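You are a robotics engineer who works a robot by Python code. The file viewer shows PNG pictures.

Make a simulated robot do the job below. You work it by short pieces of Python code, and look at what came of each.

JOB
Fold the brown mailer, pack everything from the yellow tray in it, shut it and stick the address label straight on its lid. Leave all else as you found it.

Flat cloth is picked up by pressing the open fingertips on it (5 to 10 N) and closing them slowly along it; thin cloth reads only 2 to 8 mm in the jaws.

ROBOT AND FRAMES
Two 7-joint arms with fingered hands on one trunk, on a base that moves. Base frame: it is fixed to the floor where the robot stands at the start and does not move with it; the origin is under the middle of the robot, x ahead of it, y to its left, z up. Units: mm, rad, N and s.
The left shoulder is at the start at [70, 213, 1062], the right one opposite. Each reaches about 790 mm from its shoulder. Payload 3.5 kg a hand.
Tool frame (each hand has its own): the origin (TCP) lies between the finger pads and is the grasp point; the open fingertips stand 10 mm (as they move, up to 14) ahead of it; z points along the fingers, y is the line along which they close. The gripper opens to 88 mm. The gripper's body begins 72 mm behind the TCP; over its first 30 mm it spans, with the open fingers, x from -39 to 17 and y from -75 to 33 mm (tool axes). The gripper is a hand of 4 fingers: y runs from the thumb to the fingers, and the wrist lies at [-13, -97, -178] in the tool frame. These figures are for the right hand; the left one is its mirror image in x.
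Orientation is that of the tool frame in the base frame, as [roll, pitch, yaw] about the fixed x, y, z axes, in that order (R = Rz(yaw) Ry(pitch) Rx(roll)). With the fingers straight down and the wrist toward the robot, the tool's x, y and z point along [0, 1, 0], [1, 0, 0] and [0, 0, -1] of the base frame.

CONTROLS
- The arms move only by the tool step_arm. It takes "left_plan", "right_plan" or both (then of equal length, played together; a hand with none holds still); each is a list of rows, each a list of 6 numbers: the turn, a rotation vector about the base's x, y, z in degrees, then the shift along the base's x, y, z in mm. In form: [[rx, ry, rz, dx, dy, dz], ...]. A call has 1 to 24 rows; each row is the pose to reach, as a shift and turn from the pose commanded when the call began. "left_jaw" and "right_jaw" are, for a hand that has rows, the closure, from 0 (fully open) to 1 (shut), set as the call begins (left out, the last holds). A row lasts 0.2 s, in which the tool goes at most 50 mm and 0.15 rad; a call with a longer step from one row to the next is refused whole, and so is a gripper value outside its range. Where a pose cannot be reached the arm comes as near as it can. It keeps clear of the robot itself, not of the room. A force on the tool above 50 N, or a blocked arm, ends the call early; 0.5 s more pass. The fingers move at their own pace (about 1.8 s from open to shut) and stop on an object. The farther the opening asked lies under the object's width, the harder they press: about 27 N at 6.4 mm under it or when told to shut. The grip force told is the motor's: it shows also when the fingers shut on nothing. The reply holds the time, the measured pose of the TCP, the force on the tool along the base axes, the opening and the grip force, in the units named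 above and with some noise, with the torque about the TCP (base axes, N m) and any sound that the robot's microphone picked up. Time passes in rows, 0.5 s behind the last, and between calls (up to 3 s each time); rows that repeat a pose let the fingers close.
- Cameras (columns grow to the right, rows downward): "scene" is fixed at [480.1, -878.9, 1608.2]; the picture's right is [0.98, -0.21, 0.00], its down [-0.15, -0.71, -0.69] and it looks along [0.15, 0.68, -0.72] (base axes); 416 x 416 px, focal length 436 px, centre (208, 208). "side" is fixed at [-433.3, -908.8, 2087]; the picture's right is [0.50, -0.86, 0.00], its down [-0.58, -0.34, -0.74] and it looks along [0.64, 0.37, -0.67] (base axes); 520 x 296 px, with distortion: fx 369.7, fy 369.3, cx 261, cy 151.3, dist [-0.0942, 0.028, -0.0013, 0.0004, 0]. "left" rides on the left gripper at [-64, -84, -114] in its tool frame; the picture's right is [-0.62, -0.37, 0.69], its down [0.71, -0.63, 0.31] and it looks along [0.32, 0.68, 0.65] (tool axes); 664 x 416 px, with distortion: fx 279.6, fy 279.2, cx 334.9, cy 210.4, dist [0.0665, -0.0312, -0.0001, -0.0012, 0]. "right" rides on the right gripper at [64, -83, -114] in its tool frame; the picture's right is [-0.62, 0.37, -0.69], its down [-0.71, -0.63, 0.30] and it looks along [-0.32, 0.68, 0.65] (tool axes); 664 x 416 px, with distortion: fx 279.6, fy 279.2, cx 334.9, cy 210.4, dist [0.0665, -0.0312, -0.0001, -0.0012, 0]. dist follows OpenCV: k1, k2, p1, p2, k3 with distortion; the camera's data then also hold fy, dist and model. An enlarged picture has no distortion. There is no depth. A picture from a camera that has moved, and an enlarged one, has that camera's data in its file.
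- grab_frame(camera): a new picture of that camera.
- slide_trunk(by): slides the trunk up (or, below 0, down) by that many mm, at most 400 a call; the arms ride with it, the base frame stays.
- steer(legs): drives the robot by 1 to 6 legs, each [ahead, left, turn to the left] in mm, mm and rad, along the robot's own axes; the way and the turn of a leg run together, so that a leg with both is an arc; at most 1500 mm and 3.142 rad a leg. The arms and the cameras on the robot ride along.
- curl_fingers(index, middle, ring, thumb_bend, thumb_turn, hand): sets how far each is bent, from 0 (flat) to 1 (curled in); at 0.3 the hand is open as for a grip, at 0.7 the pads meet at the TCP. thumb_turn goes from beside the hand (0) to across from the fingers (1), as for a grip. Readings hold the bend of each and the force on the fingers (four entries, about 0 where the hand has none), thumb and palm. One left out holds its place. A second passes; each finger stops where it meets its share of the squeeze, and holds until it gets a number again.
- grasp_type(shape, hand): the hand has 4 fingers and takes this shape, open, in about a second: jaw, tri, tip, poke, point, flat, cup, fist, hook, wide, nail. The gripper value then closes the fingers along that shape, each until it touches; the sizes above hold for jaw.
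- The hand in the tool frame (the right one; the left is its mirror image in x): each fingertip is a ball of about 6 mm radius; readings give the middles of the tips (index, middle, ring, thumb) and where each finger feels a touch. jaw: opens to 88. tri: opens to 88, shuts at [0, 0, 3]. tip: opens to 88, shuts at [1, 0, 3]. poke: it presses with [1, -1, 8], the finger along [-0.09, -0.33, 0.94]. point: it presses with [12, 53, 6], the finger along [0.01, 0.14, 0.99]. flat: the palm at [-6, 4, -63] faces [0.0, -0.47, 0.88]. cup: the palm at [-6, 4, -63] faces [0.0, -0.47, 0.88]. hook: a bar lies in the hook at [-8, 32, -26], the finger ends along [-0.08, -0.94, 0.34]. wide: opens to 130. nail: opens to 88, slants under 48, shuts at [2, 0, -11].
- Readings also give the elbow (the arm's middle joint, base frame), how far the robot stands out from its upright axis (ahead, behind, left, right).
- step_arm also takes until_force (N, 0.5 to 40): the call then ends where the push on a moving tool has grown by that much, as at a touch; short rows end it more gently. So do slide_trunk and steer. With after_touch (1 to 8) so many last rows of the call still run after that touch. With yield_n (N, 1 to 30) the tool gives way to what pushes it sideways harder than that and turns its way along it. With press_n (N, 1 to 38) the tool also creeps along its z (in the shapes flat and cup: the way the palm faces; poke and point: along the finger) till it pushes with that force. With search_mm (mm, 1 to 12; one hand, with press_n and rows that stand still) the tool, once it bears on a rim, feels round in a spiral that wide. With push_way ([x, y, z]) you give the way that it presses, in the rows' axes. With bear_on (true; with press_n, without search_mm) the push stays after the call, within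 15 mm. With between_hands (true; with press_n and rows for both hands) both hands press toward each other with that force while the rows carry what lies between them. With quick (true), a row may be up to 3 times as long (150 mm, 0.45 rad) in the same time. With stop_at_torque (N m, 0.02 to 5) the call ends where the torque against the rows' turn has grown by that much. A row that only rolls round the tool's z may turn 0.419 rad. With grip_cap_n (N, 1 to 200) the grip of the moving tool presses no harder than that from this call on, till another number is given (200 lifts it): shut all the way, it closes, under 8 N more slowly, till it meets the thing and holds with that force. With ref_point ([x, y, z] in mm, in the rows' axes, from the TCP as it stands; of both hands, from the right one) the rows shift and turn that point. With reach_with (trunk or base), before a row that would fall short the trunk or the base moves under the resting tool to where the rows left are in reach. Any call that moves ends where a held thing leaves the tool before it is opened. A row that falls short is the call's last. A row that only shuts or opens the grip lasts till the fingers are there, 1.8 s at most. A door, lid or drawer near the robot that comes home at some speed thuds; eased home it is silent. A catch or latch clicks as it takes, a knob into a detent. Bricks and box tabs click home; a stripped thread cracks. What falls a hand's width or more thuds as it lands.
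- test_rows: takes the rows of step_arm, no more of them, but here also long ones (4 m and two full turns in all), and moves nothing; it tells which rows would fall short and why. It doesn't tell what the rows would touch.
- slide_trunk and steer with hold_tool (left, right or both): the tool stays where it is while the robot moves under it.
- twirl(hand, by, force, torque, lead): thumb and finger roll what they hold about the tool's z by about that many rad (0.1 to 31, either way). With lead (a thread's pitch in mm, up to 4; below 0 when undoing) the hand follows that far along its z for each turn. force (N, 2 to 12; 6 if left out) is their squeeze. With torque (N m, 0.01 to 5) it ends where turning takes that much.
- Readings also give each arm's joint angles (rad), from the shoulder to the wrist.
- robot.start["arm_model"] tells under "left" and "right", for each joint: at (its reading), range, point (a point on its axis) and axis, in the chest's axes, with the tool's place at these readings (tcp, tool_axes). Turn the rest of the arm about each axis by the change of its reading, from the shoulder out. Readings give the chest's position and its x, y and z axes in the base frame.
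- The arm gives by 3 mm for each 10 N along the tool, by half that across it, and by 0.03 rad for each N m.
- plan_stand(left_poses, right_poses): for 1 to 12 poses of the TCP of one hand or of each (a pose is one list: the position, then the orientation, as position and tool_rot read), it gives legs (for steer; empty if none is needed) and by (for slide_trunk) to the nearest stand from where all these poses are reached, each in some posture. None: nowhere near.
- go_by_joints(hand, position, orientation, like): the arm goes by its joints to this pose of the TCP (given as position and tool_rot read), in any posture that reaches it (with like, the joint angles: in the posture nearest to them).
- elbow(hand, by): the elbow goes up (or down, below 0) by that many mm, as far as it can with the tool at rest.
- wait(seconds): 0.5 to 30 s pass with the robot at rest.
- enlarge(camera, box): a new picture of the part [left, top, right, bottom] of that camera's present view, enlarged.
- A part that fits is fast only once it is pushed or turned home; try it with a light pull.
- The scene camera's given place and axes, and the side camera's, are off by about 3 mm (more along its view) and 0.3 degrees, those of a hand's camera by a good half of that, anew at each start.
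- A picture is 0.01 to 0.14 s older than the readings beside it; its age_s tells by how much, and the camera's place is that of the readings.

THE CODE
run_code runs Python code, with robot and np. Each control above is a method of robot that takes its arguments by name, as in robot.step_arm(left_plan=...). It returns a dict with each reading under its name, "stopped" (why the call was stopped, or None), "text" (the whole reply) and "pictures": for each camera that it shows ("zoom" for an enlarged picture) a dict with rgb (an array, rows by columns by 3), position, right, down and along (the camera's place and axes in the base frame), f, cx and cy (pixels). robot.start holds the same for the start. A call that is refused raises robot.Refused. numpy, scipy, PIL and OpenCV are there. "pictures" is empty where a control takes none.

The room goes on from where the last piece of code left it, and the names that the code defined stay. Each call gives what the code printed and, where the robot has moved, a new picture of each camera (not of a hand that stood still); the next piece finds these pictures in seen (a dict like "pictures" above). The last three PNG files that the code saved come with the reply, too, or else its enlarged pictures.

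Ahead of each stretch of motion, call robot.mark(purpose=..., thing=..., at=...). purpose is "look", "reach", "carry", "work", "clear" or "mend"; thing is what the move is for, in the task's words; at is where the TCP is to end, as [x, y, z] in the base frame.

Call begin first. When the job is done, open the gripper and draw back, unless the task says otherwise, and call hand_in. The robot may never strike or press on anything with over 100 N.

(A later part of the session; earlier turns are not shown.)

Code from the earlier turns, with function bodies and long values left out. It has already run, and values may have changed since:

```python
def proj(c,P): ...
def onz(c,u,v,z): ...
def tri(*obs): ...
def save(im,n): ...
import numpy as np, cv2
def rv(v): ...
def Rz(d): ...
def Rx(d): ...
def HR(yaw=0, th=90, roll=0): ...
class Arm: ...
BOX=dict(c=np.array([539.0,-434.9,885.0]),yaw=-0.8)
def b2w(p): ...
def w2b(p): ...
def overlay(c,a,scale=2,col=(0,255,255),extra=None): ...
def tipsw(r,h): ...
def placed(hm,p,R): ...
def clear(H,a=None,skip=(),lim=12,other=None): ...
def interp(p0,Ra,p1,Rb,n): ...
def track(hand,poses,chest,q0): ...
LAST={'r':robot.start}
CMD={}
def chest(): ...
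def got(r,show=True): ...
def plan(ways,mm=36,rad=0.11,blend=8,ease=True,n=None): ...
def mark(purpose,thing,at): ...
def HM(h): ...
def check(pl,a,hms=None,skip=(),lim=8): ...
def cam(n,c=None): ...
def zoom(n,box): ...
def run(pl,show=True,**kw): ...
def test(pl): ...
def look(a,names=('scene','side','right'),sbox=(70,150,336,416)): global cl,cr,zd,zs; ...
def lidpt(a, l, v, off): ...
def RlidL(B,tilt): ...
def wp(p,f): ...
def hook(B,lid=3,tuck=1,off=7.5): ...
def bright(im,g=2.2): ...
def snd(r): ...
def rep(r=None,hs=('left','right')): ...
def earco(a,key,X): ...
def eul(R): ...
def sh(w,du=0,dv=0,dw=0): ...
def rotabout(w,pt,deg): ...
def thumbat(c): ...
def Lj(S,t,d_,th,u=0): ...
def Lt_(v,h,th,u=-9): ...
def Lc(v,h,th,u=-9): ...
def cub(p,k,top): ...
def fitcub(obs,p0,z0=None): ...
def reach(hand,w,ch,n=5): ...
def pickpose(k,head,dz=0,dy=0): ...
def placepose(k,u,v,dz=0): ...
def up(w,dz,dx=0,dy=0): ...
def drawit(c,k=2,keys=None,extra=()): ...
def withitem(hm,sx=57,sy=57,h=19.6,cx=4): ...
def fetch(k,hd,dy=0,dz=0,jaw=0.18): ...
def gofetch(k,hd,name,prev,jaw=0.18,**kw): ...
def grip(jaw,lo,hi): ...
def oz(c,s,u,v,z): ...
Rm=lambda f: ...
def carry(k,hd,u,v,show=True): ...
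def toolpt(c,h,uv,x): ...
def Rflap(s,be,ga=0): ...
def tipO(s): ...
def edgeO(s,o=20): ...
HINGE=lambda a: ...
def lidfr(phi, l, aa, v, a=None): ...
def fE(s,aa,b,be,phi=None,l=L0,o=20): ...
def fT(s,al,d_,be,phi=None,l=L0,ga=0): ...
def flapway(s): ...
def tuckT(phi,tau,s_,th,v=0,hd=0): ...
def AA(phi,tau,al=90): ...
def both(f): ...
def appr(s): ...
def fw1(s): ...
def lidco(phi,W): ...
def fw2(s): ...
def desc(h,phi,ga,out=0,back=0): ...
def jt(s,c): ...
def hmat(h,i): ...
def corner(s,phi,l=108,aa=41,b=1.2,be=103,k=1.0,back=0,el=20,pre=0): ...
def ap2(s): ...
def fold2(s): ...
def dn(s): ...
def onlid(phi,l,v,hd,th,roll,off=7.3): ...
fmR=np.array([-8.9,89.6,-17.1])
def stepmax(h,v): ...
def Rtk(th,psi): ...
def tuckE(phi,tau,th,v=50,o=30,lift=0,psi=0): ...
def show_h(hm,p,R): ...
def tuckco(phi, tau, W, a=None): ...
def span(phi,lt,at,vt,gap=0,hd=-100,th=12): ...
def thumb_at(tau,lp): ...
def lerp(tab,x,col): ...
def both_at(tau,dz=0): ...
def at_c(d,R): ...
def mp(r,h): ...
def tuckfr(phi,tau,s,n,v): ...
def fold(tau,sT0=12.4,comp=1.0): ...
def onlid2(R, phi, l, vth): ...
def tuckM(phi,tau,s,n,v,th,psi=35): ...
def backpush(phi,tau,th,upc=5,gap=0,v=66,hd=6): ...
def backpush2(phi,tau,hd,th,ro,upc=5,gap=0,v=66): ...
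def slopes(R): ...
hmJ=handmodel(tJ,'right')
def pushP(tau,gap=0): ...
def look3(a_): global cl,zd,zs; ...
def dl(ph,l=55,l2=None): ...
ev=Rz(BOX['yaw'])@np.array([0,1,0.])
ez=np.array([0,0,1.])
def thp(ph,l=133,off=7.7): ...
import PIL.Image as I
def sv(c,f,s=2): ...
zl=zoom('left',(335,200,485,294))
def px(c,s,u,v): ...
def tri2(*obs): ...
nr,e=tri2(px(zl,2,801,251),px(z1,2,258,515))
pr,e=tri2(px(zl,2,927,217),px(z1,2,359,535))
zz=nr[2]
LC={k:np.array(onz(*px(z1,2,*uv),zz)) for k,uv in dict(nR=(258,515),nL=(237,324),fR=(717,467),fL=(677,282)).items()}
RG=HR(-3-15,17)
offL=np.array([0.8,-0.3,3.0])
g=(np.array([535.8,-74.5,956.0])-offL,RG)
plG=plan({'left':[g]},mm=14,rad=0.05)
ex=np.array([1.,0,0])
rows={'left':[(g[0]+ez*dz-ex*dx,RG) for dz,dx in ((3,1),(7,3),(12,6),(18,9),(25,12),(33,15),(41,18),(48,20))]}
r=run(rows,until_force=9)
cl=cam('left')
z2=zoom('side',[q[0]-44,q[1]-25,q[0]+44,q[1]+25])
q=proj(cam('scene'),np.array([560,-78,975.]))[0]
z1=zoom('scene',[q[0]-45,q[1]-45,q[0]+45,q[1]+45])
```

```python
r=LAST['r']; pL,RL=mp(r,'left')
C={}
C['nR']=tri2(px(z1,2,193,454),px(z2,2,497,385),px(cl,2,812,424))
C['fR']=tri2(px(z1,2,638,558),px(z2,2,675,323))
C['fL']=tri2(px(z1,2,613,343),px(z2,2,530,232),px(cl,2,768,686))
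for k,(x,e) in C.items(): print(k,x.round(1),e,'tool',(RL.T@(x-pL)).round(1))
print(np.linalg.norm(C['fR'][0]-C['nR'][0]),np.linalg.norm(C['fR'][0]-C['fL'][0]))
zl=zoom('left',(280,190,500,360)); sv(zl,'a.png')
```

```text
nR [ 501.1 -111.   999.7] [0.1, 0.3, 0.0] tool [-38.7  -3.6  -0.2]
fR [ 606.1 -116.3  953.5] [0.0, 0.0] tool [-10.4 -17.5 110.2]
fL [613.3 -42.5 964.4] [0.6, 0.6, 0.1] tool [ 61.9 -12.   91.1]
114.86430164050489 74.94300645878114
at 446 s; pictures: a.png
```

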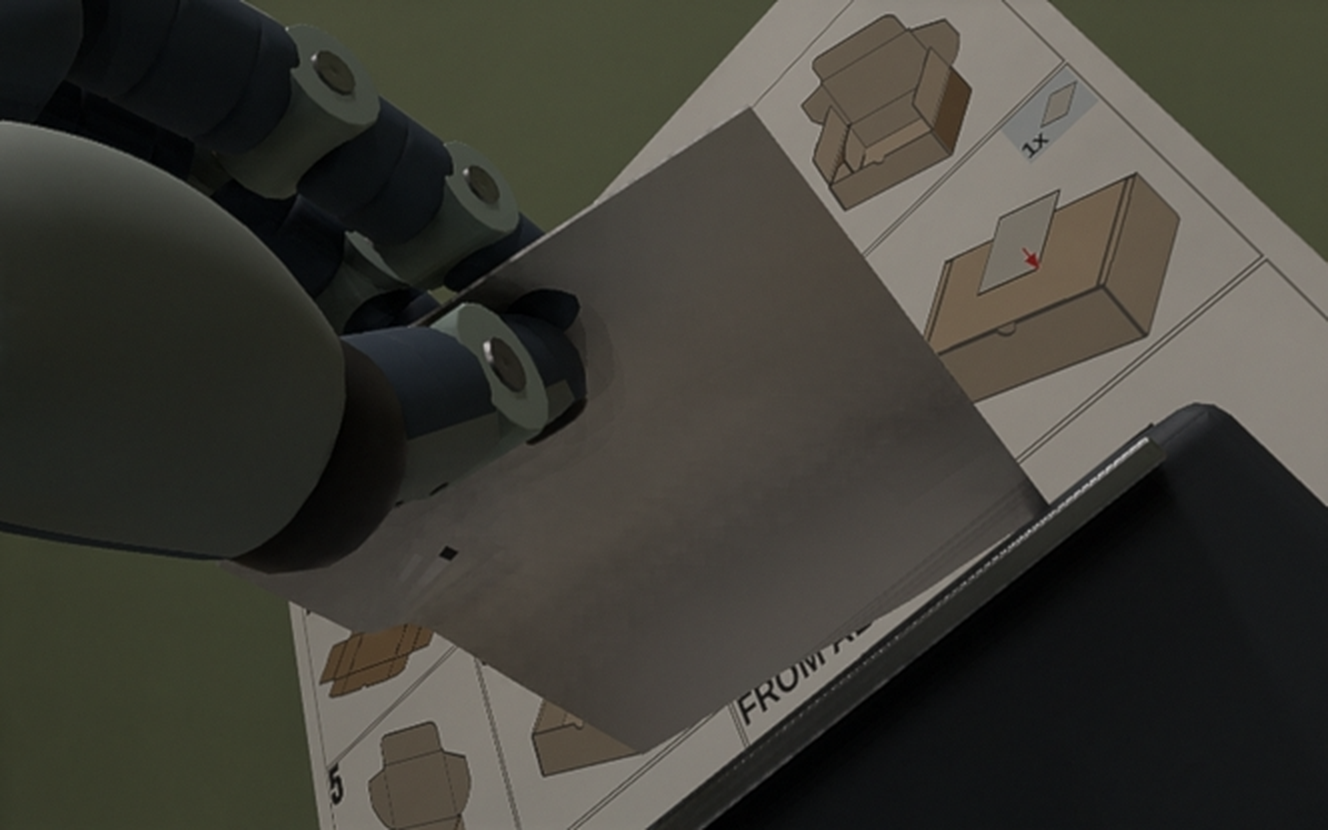

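```python
r=LAST['r']; q0=r['right_joint angles']; ch=chest()
for hd in (40,55,70,85):
  for th in (68,78,88):
    R=Rz(BOX['yaw'])@HR(hd,th)
    pts=[(20,-120,135),(42,-25,84),(42,25,84),(-48,25,84),(-48,-25,84)]
    path=[]; cur=CMD['right']
    for q in pts:
        w=(b2w(q),R); path+=interp(*cur,*w,6 if not path else 3); cur=w
    o=track('right',path,ch,q0)
    print(hd,th,'margin %.2f err %.1f'%(min(x[3] for x in o),max(x[1] for x in o)),'q4 min %.2f'%min(x[0][3] for x in o))
```

```text
40 68 margin 0.61 err 0.0 q4 min 1.04
40 78 margin 0.56 err 0.0 q4 min 0.80
40 88 margin 0.24 err 0.0 q4 min 0.31
55 68 margin 0.61 err 0.0 q4 min 0.78
55 78 margin 0.43 err 0.0 q4 min 0.47
55 88 margin 0.20 err 0.0 q4 min 0.24
70 68 margin 0.18 err 1.0 q4 min 0.22
70 78 margin 0.23 err 10.8 q4 min 0.27
70 88 margin 0.02 err 22.2 q4 min 0.05
85 68 margin 0.32 err 38.7 q4 min 0.35
85 78 margin 0.32 err 40.8 q4 min 0.35
85 88 margin 0.31 err 46.2 q4 min 0.35
at 446 s; pictures: none, as the robot has not moved
```

```python
r=LAST['r']; q0=r['right_joint angles']; ch=chest()
for hd in (55,70,80):
  for th in (76,82):
    R=Rz(BOX['yaw'])@HR(hd,th)
    pts=[(45,-75,125),(42,0,82),(45,25,82),(-48,25,82),(-48,-25,82)]
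    path=[]; cur=CMD['right']
    for q in pts:
        w=(b2w(q)-R@fmR,R); path+=interp(*cur,*w,6 if not path else 3); cur=w
    o=track('right',path,ch,q0)
    print(hd,th,'margin %.2f err %.1f'%(min(x[3] for x in o),max(x[1] for x in o)),'q4 min %.2f'%min(x[0][3] for x in o))
# label in the hand
Lt={k:RL.T@(v[0]-pL) for k,v in C.items()}
RH=Rz(1.7)@RG
fm=(Lt['fR']+Lt['fL'])/2
print('far mid in base offset',RH@fm,'edge dir',RH@(Lt['fL']-Lt['fR']))
```

```text
55 76 margin 0.61 err 0.0 q4 min 1.14
55 82 margin 0.53 err 0.0 q4 min 1.08
70 76 margin 0.53 err 0.0 q4 min 0.57
70 82 margin 0.43 err 0.0 q4 min 0.47
80 76 margin 0.32 err 11.7 q4 min 0.35
80 82 margin 0.02 err 12.2 q4 min 0.05
far mid in base offset [ 95.48  -1.09 -43.55] edge dir [ 4.29 74.04 10.77]
at 446 s; pictures: none, as the robot has not moved
```

```python
RP=Rz(BOX['yaw'])@HR(68,78)
rdy=(b2w((45,-78,135))-RP@fmR,RP)
RH=Rz(BOX['yaw']+3)@RG
RH=rv(-np.radians(6)*(Rz(BOX['yaw'])@np.array([1,0,0.])))@RH     # level the far edge
hovL=(b2w((-38,1,152))-offL,RH)
p0,Ra=CMD['left']; im=interp(p0,Ra,*hovL,4)
pr,Rr0=CMD['right']; imr=interp(pr,Rr0,*rdy,4)
plC=plan({'left':[(p0+np.array([-4,-10,44]),Ra),(np.array([510,-260,1050.]),im[1][1]),hovL]},mm=36,rad=0.11,blend=16)
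n=len(plC['left'])
rr=plan({'right':[(pr+np.array([15,-60,12]),imr[0][1]),rdy]},mm=34,rad=0.115,blend=16)['right']
print(n,len(rr))
n=max(n,len(rr)); plC['left']+= [plC['left'][-1]]*(n-len(plC['left'])); plC['right']=rr+[rr[-1]]*(n-len(rr))
hmLs=HM('left')
for i in range(n): print(i,plC['left'][i][0].round(0),w2b(plC['right'][i][0]).round(0),clear(placed(hmJ,*plC['right'][i]),AA(0,90),lim=12,other=placed(hmLs,*plC['left'][i])))
check(plC,AA(0,90),hms={'right':hmJ},lim=-50)
print(test(plC), (RH@(Lt['fL']-Lt['fR'])).round(1))
```

```text
11 8
0 [ 513.  -81. 1025.] [-47. -19. 111.] {}
1 [ 511. -104. 1039.] [-40. -42. 114.] {}
2 [ 511. -136. 1045.] [-32. -65. 114.] {}
3 [ 511. -172. 1047.] [-23. -87. 112.] {}
4 [ 510. -212. 1048.] [ -14. -108.  108.] {}
5 [ 511. -254. 1047.] [  -7. -125.  105.] {}
6 [ 511. -294. 1044.] [  -0. -140.  102.] {}
7 [ 512. -330. 1041.] [   5. -153.  100.] {}
8 [ 513. -362. 1037.] [   5. -153.  100.] {}
9 [ 514. -390. 1033.] [   5. -153.  100.] {}
10 [ 515. -415. 1030.] [   5. -153.  100.] {}
left 11 rows; ik err 0.0 margin 0.29 q end [ 0.88  0.3   1.54  1.48 -1.18  0.35 -2.41]
right 11 rows; ik err 0.0 margin 0.60 q end [ 1.6   0.48  1.4   0.73  0.81 -0.74 -2.17]
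test: every row is in reach
True [ 4.3 74.8  3. ]
at 446 s; pictures: scene, side
```

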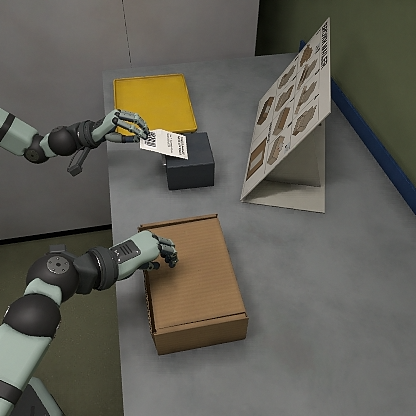

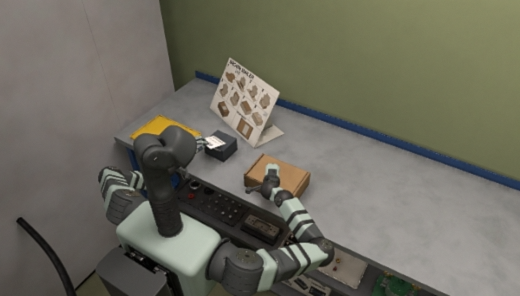

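```python
hovL=(b2w((-38,1,172))-offL,RH)
plC=plan({'left':[(p0+np.array([-4,-8,52]),Ra),(np.array([510,-260,1064.]),im[1][1]),hovL]},mm=36,rad=0.11,blend=14)
n=len(plC['left']); plC['right']=rr+[rr[-1]]*(n-len(rr))
if test(plC):
    mark('carry','address label (to the lid of the mailer)',hovL[0])
    r=run(plC)
    r=robot.grasp_type(shape='flat',hand='right'); got(r)
    print(r['left_fingertips'],r.get('left_touch'),r['left_grasp_force'],r['right_fingertips'])
    zl=zoom('left',(270,150,560,416)); sv(zl,'a.png')
    q=proj(cam('side'),b2w((0,0,110)))[0]; z2=zoom('side',[q[0]-50,q[1]-28,q[0]+50,q[1]+29]); sv(z2,'b.png')
    q=proj(cam('scene'),b2w((0,0,110)))[0]; z1=zoom('scene',[q[0]-75,q[1]-70,q[0]+75,q[1]+80]); sv(z1,'c.png')
```

```text
test: every row is in reach
t 449.2 stopped: None | []
  left box [-43.     1.73 168.3 ] rpy [105.83   5.67  73.22] F [-0.61  0.39  0.9 ] w 0.1 ff [6.3, 2.7, 0.1, 0.0, 9.5, 0.0] q [0.89, 0.34, 1.58, 1.59, -1.15, 0.39, -2.48]
  right box [   4.85 -154.12   99.2 ] rpy [168.05   0.11 156.36] F [-0.59 -0.61  0.1 ] w 10.0 ff [0.0, 0.0, 0.0, 0.0, 0.0, 0.0] q [1.54, 0.43, 1.66, 0.61, 1.05, -0.61, -2.4]
t 450.1 stopped: None | []
  left box [-42.7    1.84 168.2 ] rpy [105.94   5.67  73.4 ] F [0.09 0.5  1.  ] w 0.1 ff [6.6, 2.9, 0.0, 0.0, 9.5, 0.0] q [0.89, 0.34, 1.58, 1.59, -1.15, 0.39, -2.48]
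  right box [   4.85 -153.92   99.  ] rpy [168.05   0.11 156.36] F [-0.11  0.6  -0.6 ] w 80.5 ff [0.0, 0.0, 0.1, 0.0, 0.0, 0.0] q [1.54, 0.43, 1.66, 0.6, 1.05, -0.61, -2.4]
[[-4.7, 3.4, 2.9], [9.1, 4.1, 3.2], [22.9, 2.6, -0.6], [0.0, -4.9, 2.7]] [[-5.0, -0.8, 2.2], [10.1, 0.6, 2.8], None, [0.2, -1.0, 2.5]] 12.2 [[8.6, 77.8, -16.1], [-9.2, 85.7, -11.1], [-28.4, 78.3, -17.1], [38.2, 44.5, -39.4]]
at 450 s; pictures: scene, right, left, side, a.png, b.png, c.png
```

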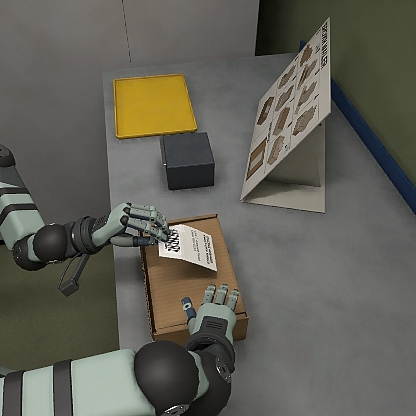

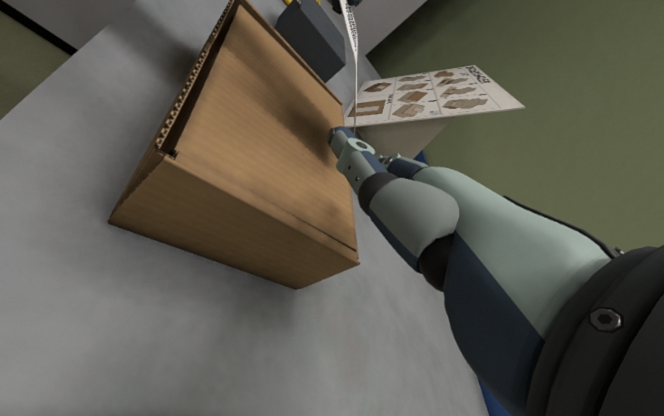

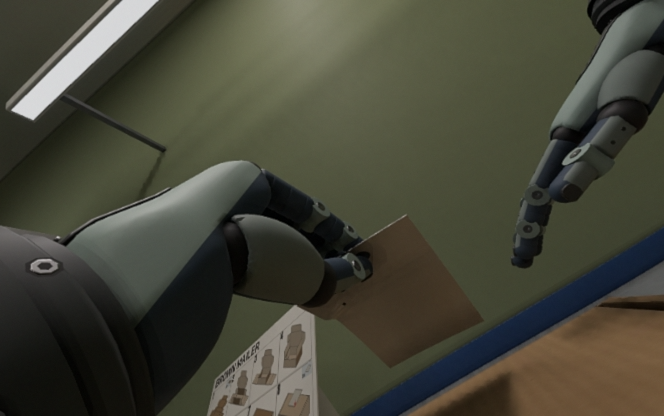

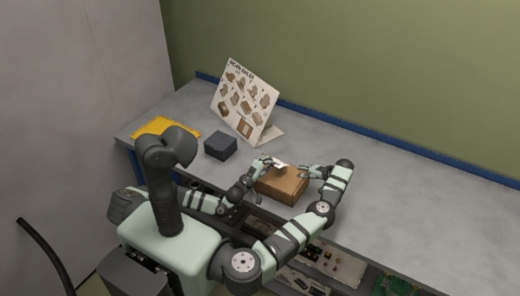

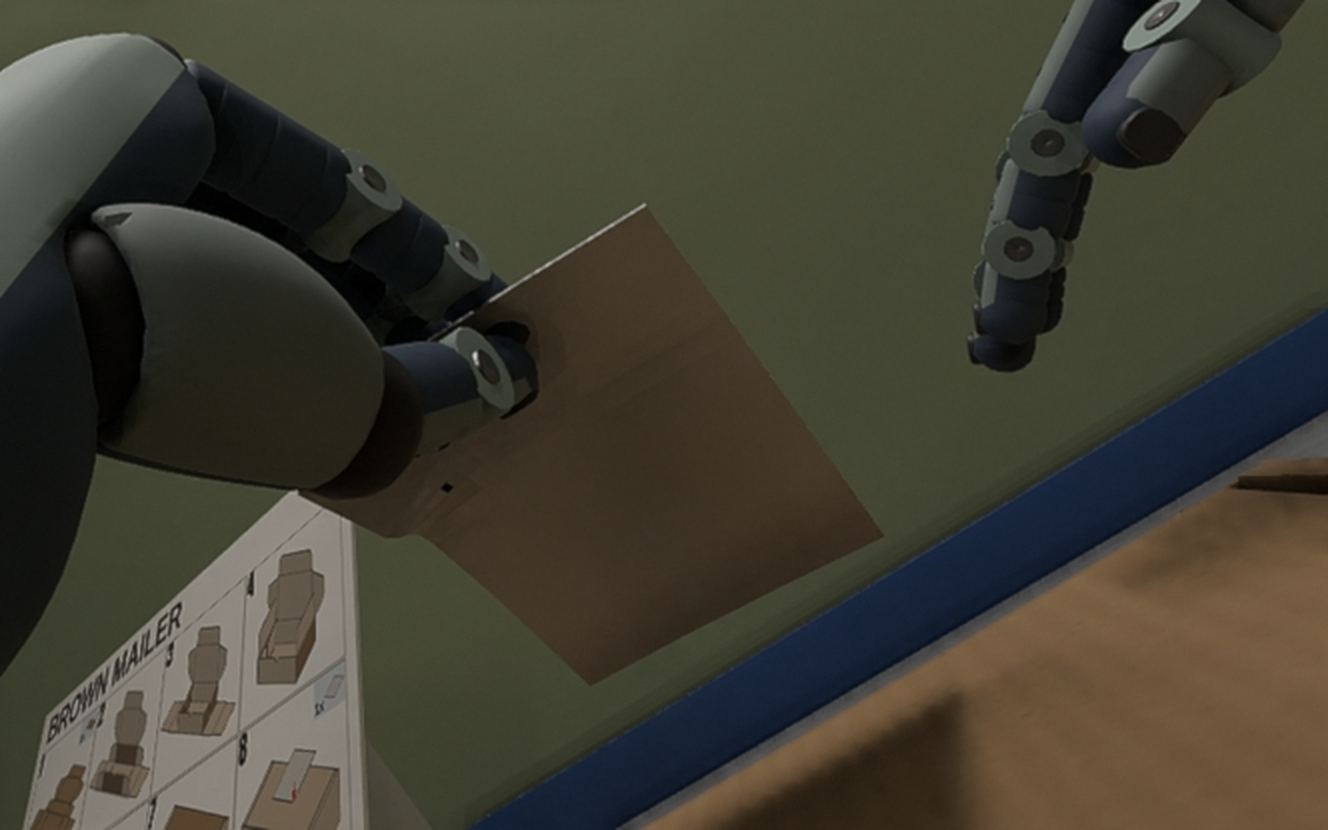

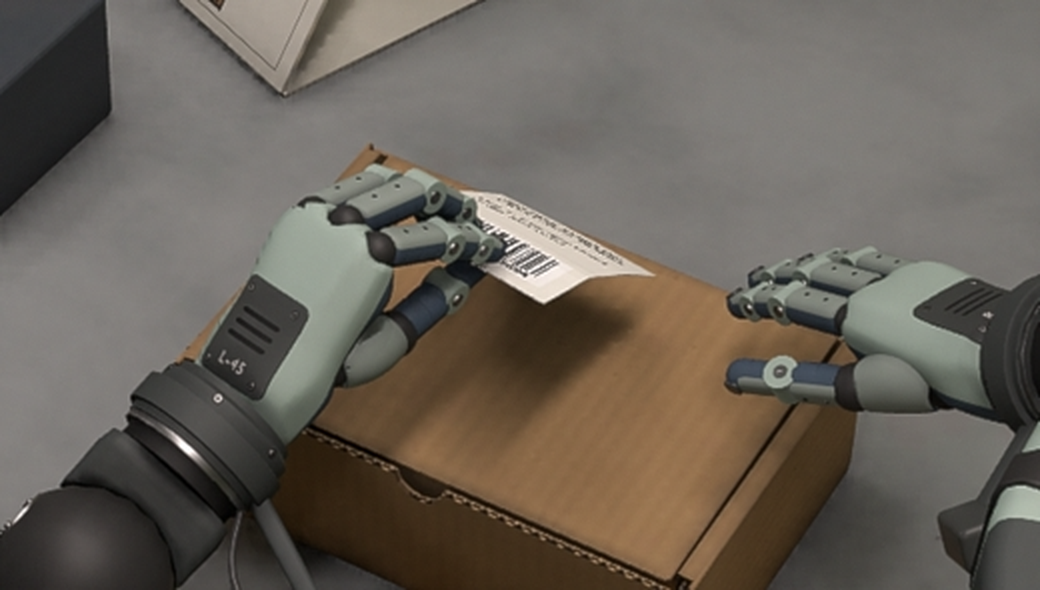

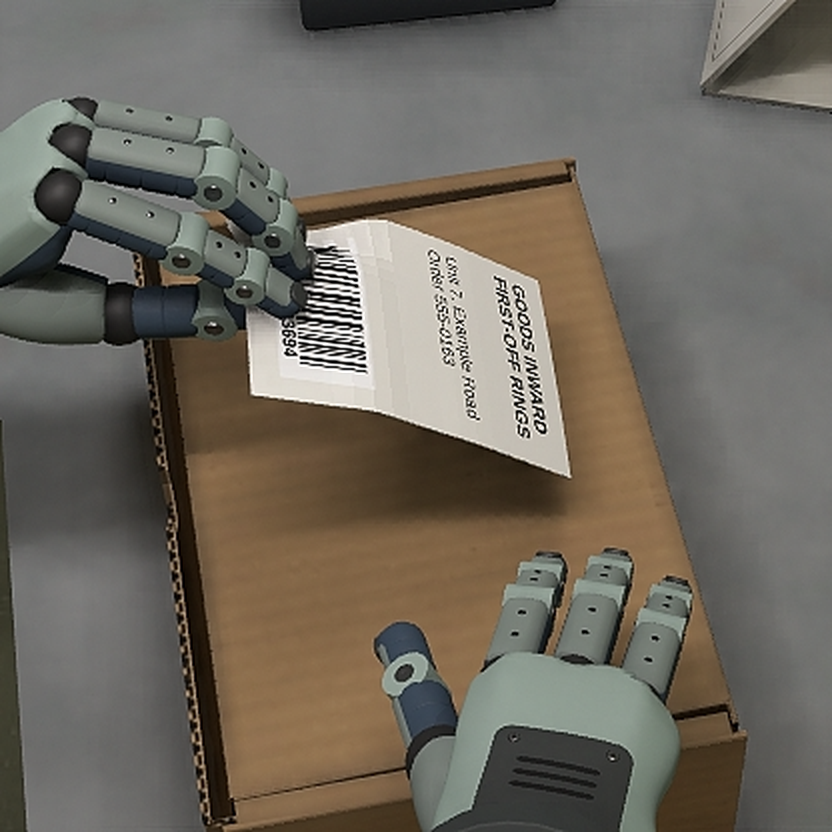

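```python
r=LAST['r']; pL,RL=mp(r,'left')
C={}
C['nR']=tri2(px(z1,2,251,395),px(z2,2,545,303),px(zl,2,645,205))
C['fR']=tri2(px(z1,2,571,477),px(z2,2,655,274),px(zl,2,884,536))
C['fL']=tri2(px(z1,2,538,281),px(z2,2,501,194),px(zl,2,591,685))
for k,(x,e) in C.items(): print(k,w2b(x).round(1),e,'tool',(RL.T@(x-pL)).round(1))
print(np.linalg.norm(C['fR'][0]-C['nR'][0]),np.linalg.norm(C['fR'][0]-C['fL'][0]))
zt=881+74.5
for k,uv in dict(bL=(570,180),bR=(727,707),fR=(234,797)).items(): print(k,w2b(onz(*px(z1,2,*uv),zt)).round(1))
for k,uv in dict(bL=(382,163),fR=(672,577)).items(): print('side',k,w2b(onz(*px(z2,2,*uv),zt)).round(1))
q=proj(cam('scene'),b2w((0,0,75)))[0]; zs=zoom('scene',[q[0]-72,q[1]-76,q[0]+72,q[1]+68]); save(overlay(zs,AA(0,90),2),'a.png')
zr=zoom('right',(100,0,400,188)); save(overlay(zr,AA(0,90),2),'b.png')
```

```text
nR [-53.2 -35.4 168.7] [0.1, 0.6, 0.1] tool [-38.6  -3.3   0.7]
fR [ 41.  -37.5 106.2] [0.2, 0.3, 0.1] tool [ -9.6 -35.8 105. ]
fL [ 45.5  37.6 111. ] [0.3, 0.7, 0.1] tool [ 63.2 -28.5  86.7]
113.04636589815134 75.41117495707192
bL [ 72.8 111.6  74.5]
bR [  75.2 -106.9   74.5]
fR [ -73.8 -108.2   74.5]
side bL [ 68.6 110.4  74.5]
side fR [ -75.3 -109.    74.5]
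at 450 s; pictures: a.png, b.png
```

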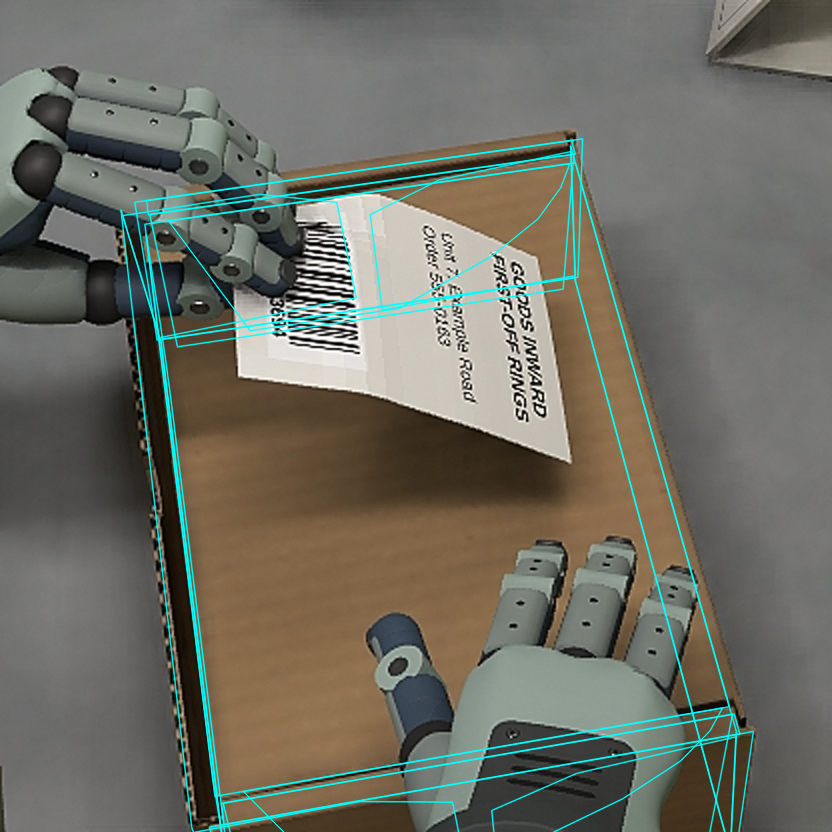

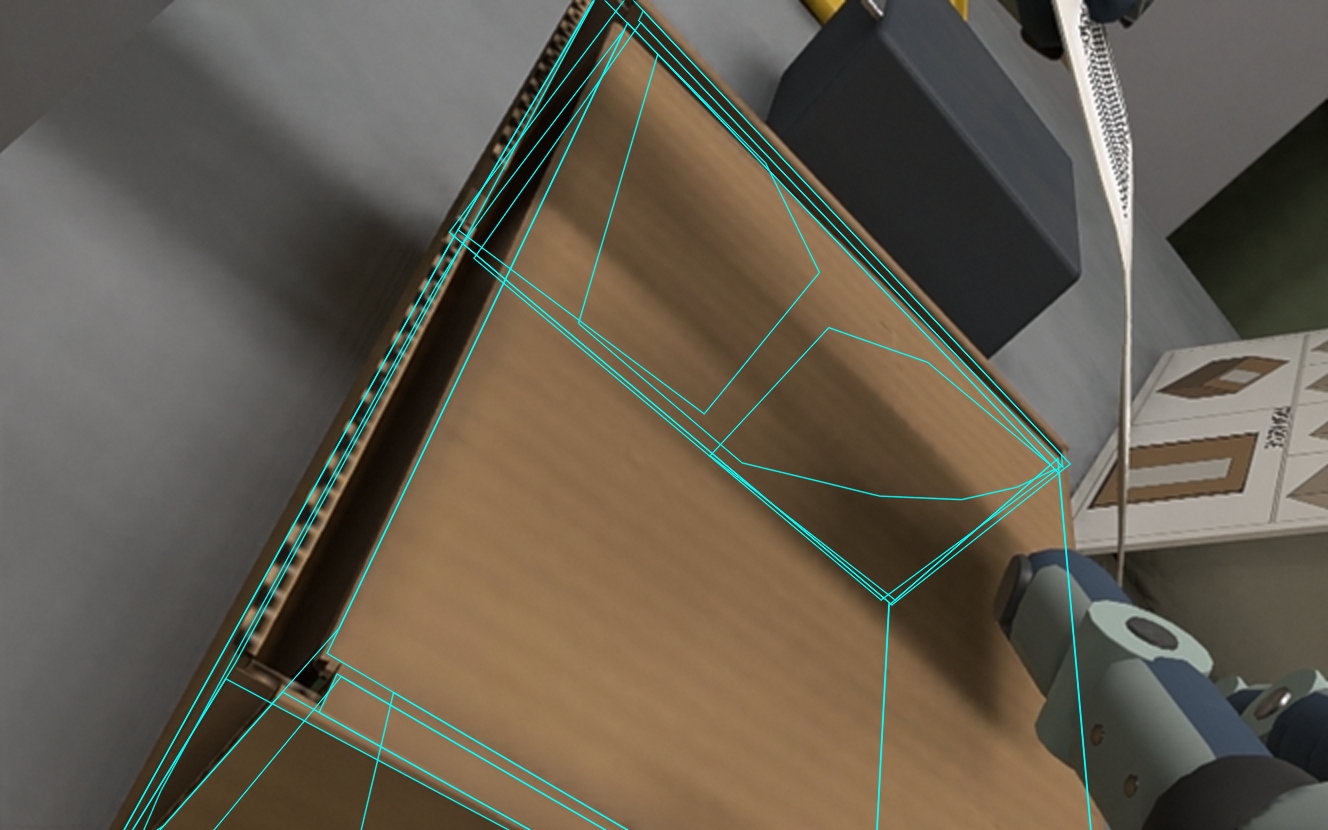

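```python
BOX['c']=b2w((0.3,1.3,0)); BOX['yaw']+=0.6
def edge_fix(fR,fL,target_u,target_w):
    a_,b_=w2b(fR),w2b(fL); d=b_-a_
    tilt=np.degrees(np.arctan2(d[2],np.hypot(d[0],d[1]))); yaw=np.degrees(np.arctan2(-d[0],d[1]))
    Rb=Rz(BOX['yaw']); dR=Rb@Rz(-yaw)@Rx(-tilt)@Rb.T
    mid=(fR+fL)/2; tgt=b2w((target_u,0,target_w))
    print('tilt %.1f yaw %.1f mid'%(tilt,yaw),w2b(mid))
    return dR,mid,tgt
dR,mid,tgt=edge_fix(C['fR'][0],C['fL'][0],56.0,74.8+7)
pnew=tgt+dR@(pL-mid); off=pL-CMD['left'][0]; print(off)
w=(pnew-off,dR@CMD['left'][1]); print(w2b(pnew))
plD=plan({'left':[w]},mm=8,rad=0.03)
print(len(plD['left']))
if test(plD):
    mark('carry','address label (line it up on the lid)',w[0])
    r=run(plD)
    zl=zoom('left',(270,150,560,416)); sv(zl,'a.png')
    q=proj(cam('side'),b2w((0,0,90)))[0]; z2=zoom('side',[q[0]-44,q[1]-25,q[0]+44,q[1]+25]); sv(z2,'b.png')
    q=proj(cam('scene'),b2w((0,0,90)))[0]; z1=zoom('scene',[q[0]-66,q[1]-62,q[0]+66,q[1]+70]); sv(z1,'c.png')
    pL2,RL2_=mp(r,'left')
    for k in C:
        x=pL2+RL2_@(RL.T@(C[k][0]-pL)); print(k,w2b(x).round(1),[(proj(c,x)[0]*2+0.5).round(0).tolist() for c in (z1,z2,zl)])
```

```text
tilt 3.6 yaw -4.0 mid [ 42.91  -1.67 108.59]
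[-3.88  0.64 -0.8 ]
[-30.14   0.43 141.12]
4
test: every row is in reach
t 451.3 stopped: None | []
  left box [-27.99   0.87 141.5 ] rpy [104.51   8.88  77.29] F [ 0.01 -0.6   0.9 ] w 0.1 ff [6.6, 3.0, 0.0, 0.0, 9.7, 0.0] q [0.84, 0.23, 1.6, 1.38, -1.22, 0.33, -2.41]
  right box [   3.02 -155.56   98.9 ] rpy [168.05   0.11 156.36] F [ 0.41 -0.5  -0.3 ] w 80.5 ff [0.1, 0.0, 0.1, 0.1, 0.1, 0.0] q [1.54, 0.43, 1.66, 0.6, 1.05, -0.61, -2.4]
nR [-36.2 -36.9 144.2] [[304.0, 403.0], [571.0, 293.0], [647.0, 206.0]]
fR [ 58.7 -36.9  82.8] [[653.0, 478.0], [689.0, 253.0], [884.0, 536.0]]
fL [58.6 38.5 83. ] [[594.0, 271.0], [509.0, 180.0], [591.0, 685.0]]
at 451 s; pictures: scene, left, side, a.png, b.png, c.png
```

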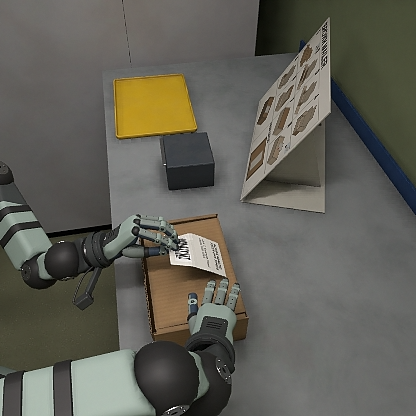

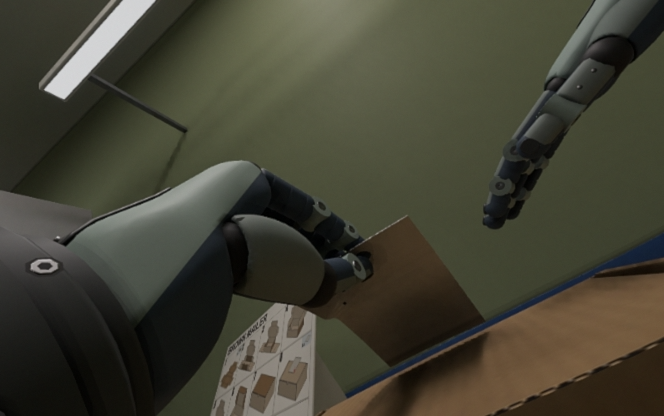

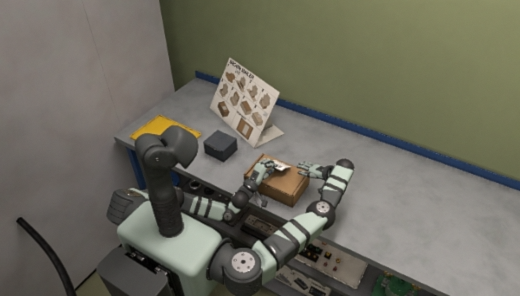

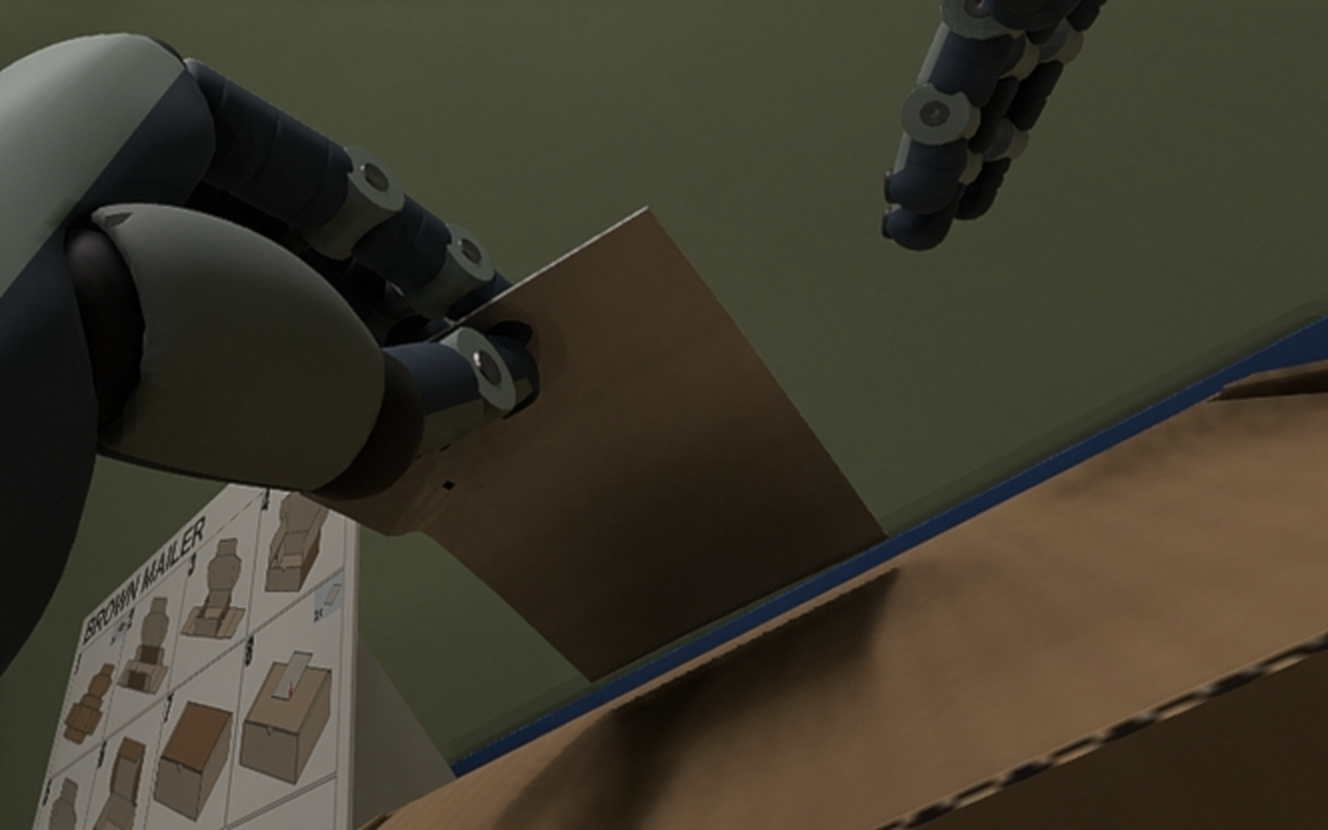

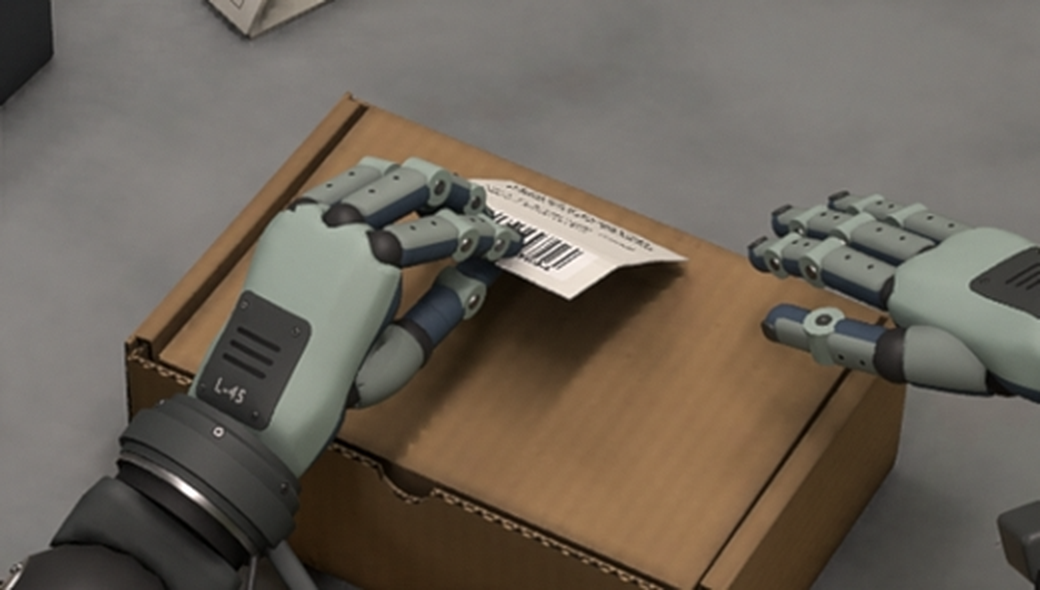

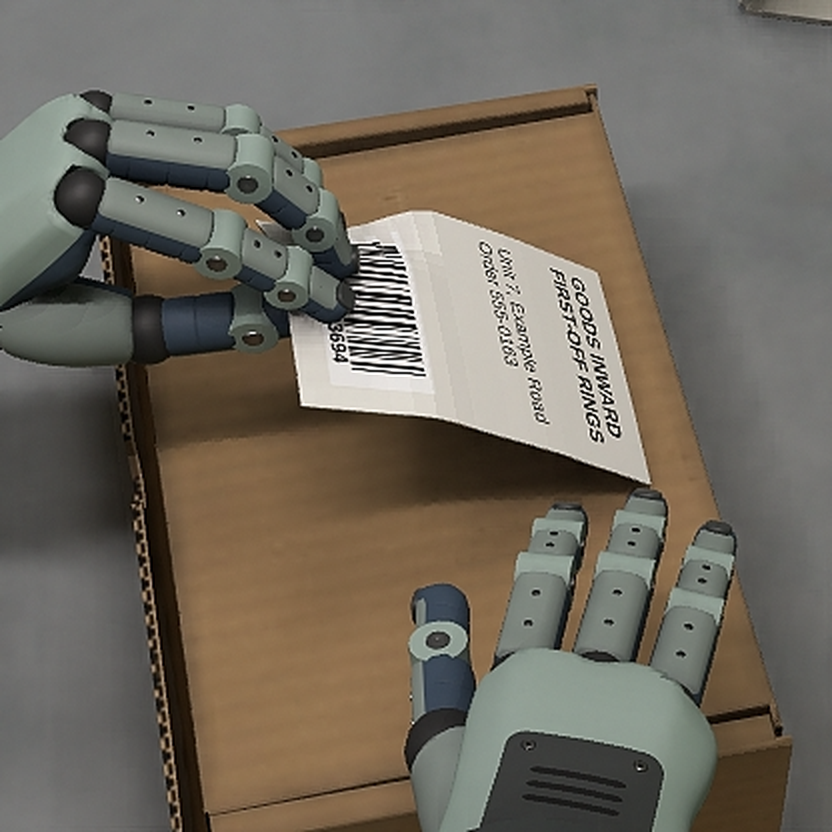

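```python
r=LAST['r']; pL,RL=mp(r,'left')
C={}
C['nR']=tri2(px(z1,2,301,406),px(z2,2,571,299),px(zl,2,647,207))
C['fR']=tri2(px(z1,2,650,484),px(z2,2,688,259),px(zl,2,887,536))
C['fL']=tri2(px(z1,2,596,271),px(z2,2,510,180),px(zl,2,592,682))
for k,(x,e) in C.items(): print(k,w2b(x).round(1),e)
dR,mid,tgt=edge_fix(C['fR'][0],C['fL'][0],56.0,74.8)
for k,uv in dict(bL=(590,111),bR=(773,716),fR=(208,814)).items(): print(k,w2b(onz(*px(z1,2,*uv),zt)).round(1))
print('chord',np.linalg.norm(mid-pL), w2b(pL), pL-CMD['left'][0])
hmLs=HM('left')
for h in (40,30,25,22,19):
    for dth in (0,5,10):
        R=rv(np.radians(dth)*ev)@RL
        u=56-np.sqrt(104**2-h**2)+1
        print(h,dth,clear(placed(hmLs,b2w((u,0.5,74.8+h)),R),AA(0,90),lim=12))
```

```text
nR [-37.3 -37.  143.6] [0.4, 0.8, 0.2]
fR [ 57.4 -37.7  82.4] [0.7, 0.7, 0.2]
fL [59.  38.1 83.4] [0.1, 0.3, 0.0]
tilt 0.7 yaw -1.2 mid [58.23  0.19 82.92]
bL [ 73.2 109.1  74.5]
bR [  74.1 -111.2   74.5]
fR [ -75.7 -109.5   74.5]
chord 104.24008960860478 [-27.99   0.87 141.5 ] [-1.73  1.06 -0.42]
40 0 {}
40 5 {}
40 10 {}
30 0 {}
30 5 {}
30 10 {}
25 0 {'F': ('thumb1', 9.4), 'lid': ('thumb2', 10.3), 'tuck': ('thumb2', 10.3)}
25 5 {'lid': ('thumb2', 11.7)}
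25 10 {}
22 0 {'F': ('thumb1', 6.8), 'lid': ('thumb2', 7.3), 'tuck': ('thumb2', 7.3)}
22 5 {'F': ('thumb1', 10.6), 'lid': ('thumb2', 8.7), 'tuck': ('thumb2', 10.0)}
22 10 {'lid': ('thumb3', 9.9)}
19 0 {'F': ('thumb1', 4.3), 'lid': ('thumb2', 4.3), 'tuck': ('thumb2', 4.3)}
19 5 {'F': ('thumb2', 7.7), 'lid': ('thumb2', 5.7), 'tuck': ('thumb2', 7.0)}
19 10 {'F': ('thumb2', 10.8), 'lid': ('thumb3', 6.9), 'tuck': ('thumb2', 9.3)}
at 451 s; pictures: none, as the robot has not moved
```

```python
Rb=Rz(BOX['yaw']); ev=Rb@np.array([0,1.,0]); eu=Rb@np.array([1.,0,0])
dR=Rb@Rz(1.0)@Rx(-0.7)@Rb.T
off=pL-CMD['left'][0]; off=np.array([-2.4,1.0,-0.3])
R1_=dR@CMD['left'][1]
p1=b2w((56.0,-0.4,74.8+3))+dR@(pL-mid); b1=w2b(p1); print(b1)
rows=[(p1-off,R1_)]
h0=b1[2]-3-74.8
for h in (h0,52,45,38,32,27,24):
    f_=(h0-h)/(h0-24)
    chord=104.2+0.8*f_
    u=56-np.sqrt(chord**2-h**2)+2.0*f_
    rows.append((b2w((u,b1[1]*(1-f_)+(-0.2)*f_,74.8+h))-off,rv(np.radians(5*f_)*ev)@R1_))
print([w2b(x[0]+off).round(1).tolist() for x in rows])
if test({'left':rows}):
    mark('carry','address label (lay it on the lid)',rows[-1][0])
    r=run({'left':rows})
    zr=zoom('right',(180,0,420,150)); sv(zr,'a.png')
    q=proj(cam('side'),b2w((0,0,80)))[0]; z2=zoom('side',[q[0]-44,q[1]-25,q[0]+44,q[1]+25]); sv(z2,'b.png')
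    q=proj(cam('scene'),b2w((0,0,80)))[0]; z1=zoom('scene',[q[0]-66,q[1]-64,q[0]+66,q[1]+68])
    im_=I.fromarray(z1['rgb']).resize((832,832),I.LANCZOS)
    import PIL.ImageDraw as D
    def drawlab(c,f,s=2):
        im_=I.fromarray(c['rgb']).resize((c['rgb'].shape[1]*s,c['rgb'].shape[0]*s),I.LANCZOS); d=D.Draw(im_)
        P_=[tuple(proj(c,b2w((u,v-0.4,74.8)))[0]*s+0.5) for u,v in ((56,-38),(56,38),(-58,38),(-58,-38),(56,-38))]
        d.line(P_,fill=(0,255,255),width=1); im_.save(f)
    drawlab(z1,'c.png')
```

```text
[-30.23  -0.51 136.37]
[[-30.2, -0.5, 136.4], [-30.2, -0.5, 133.4], [-34.1, -0.5, 126.8], [-37.5, -0.4, 119.8], [-40.3, -0.3, 112.8], [-42.3, -0.3, 106.8], [-43.6, -0.2, 101.8], [-44.2, -0.2, 98.8]]
test: every row is in reach
t 453.3 stopped: None | []
  left box [-43.26  -2.02 100.3 ] rpy [109.55  10.49  79.01] F [ 0.71 -0.69  0.2 ] w 0.1 ff [6.6, 3.0, 0.1, 0.0, 9.5, 0.1] q [0.76, 0.21, 1.6, 1.38, -1.23, 0.35, -2.42]
  right box [   2.92 -155.46   98.9 ] rpy [168.05   0.11 156.36] F [0.1 0.1 0. ] w 80.5 ff [0.1, 0.1, 0.0, 0.0, 0.0, 0.1] q [1.55, 0.43, 1.66, 0.6, 1.05, -0.62, -2.4]
at 453 s; pictures: scene, left, side, a.png, b.png, c.png
```

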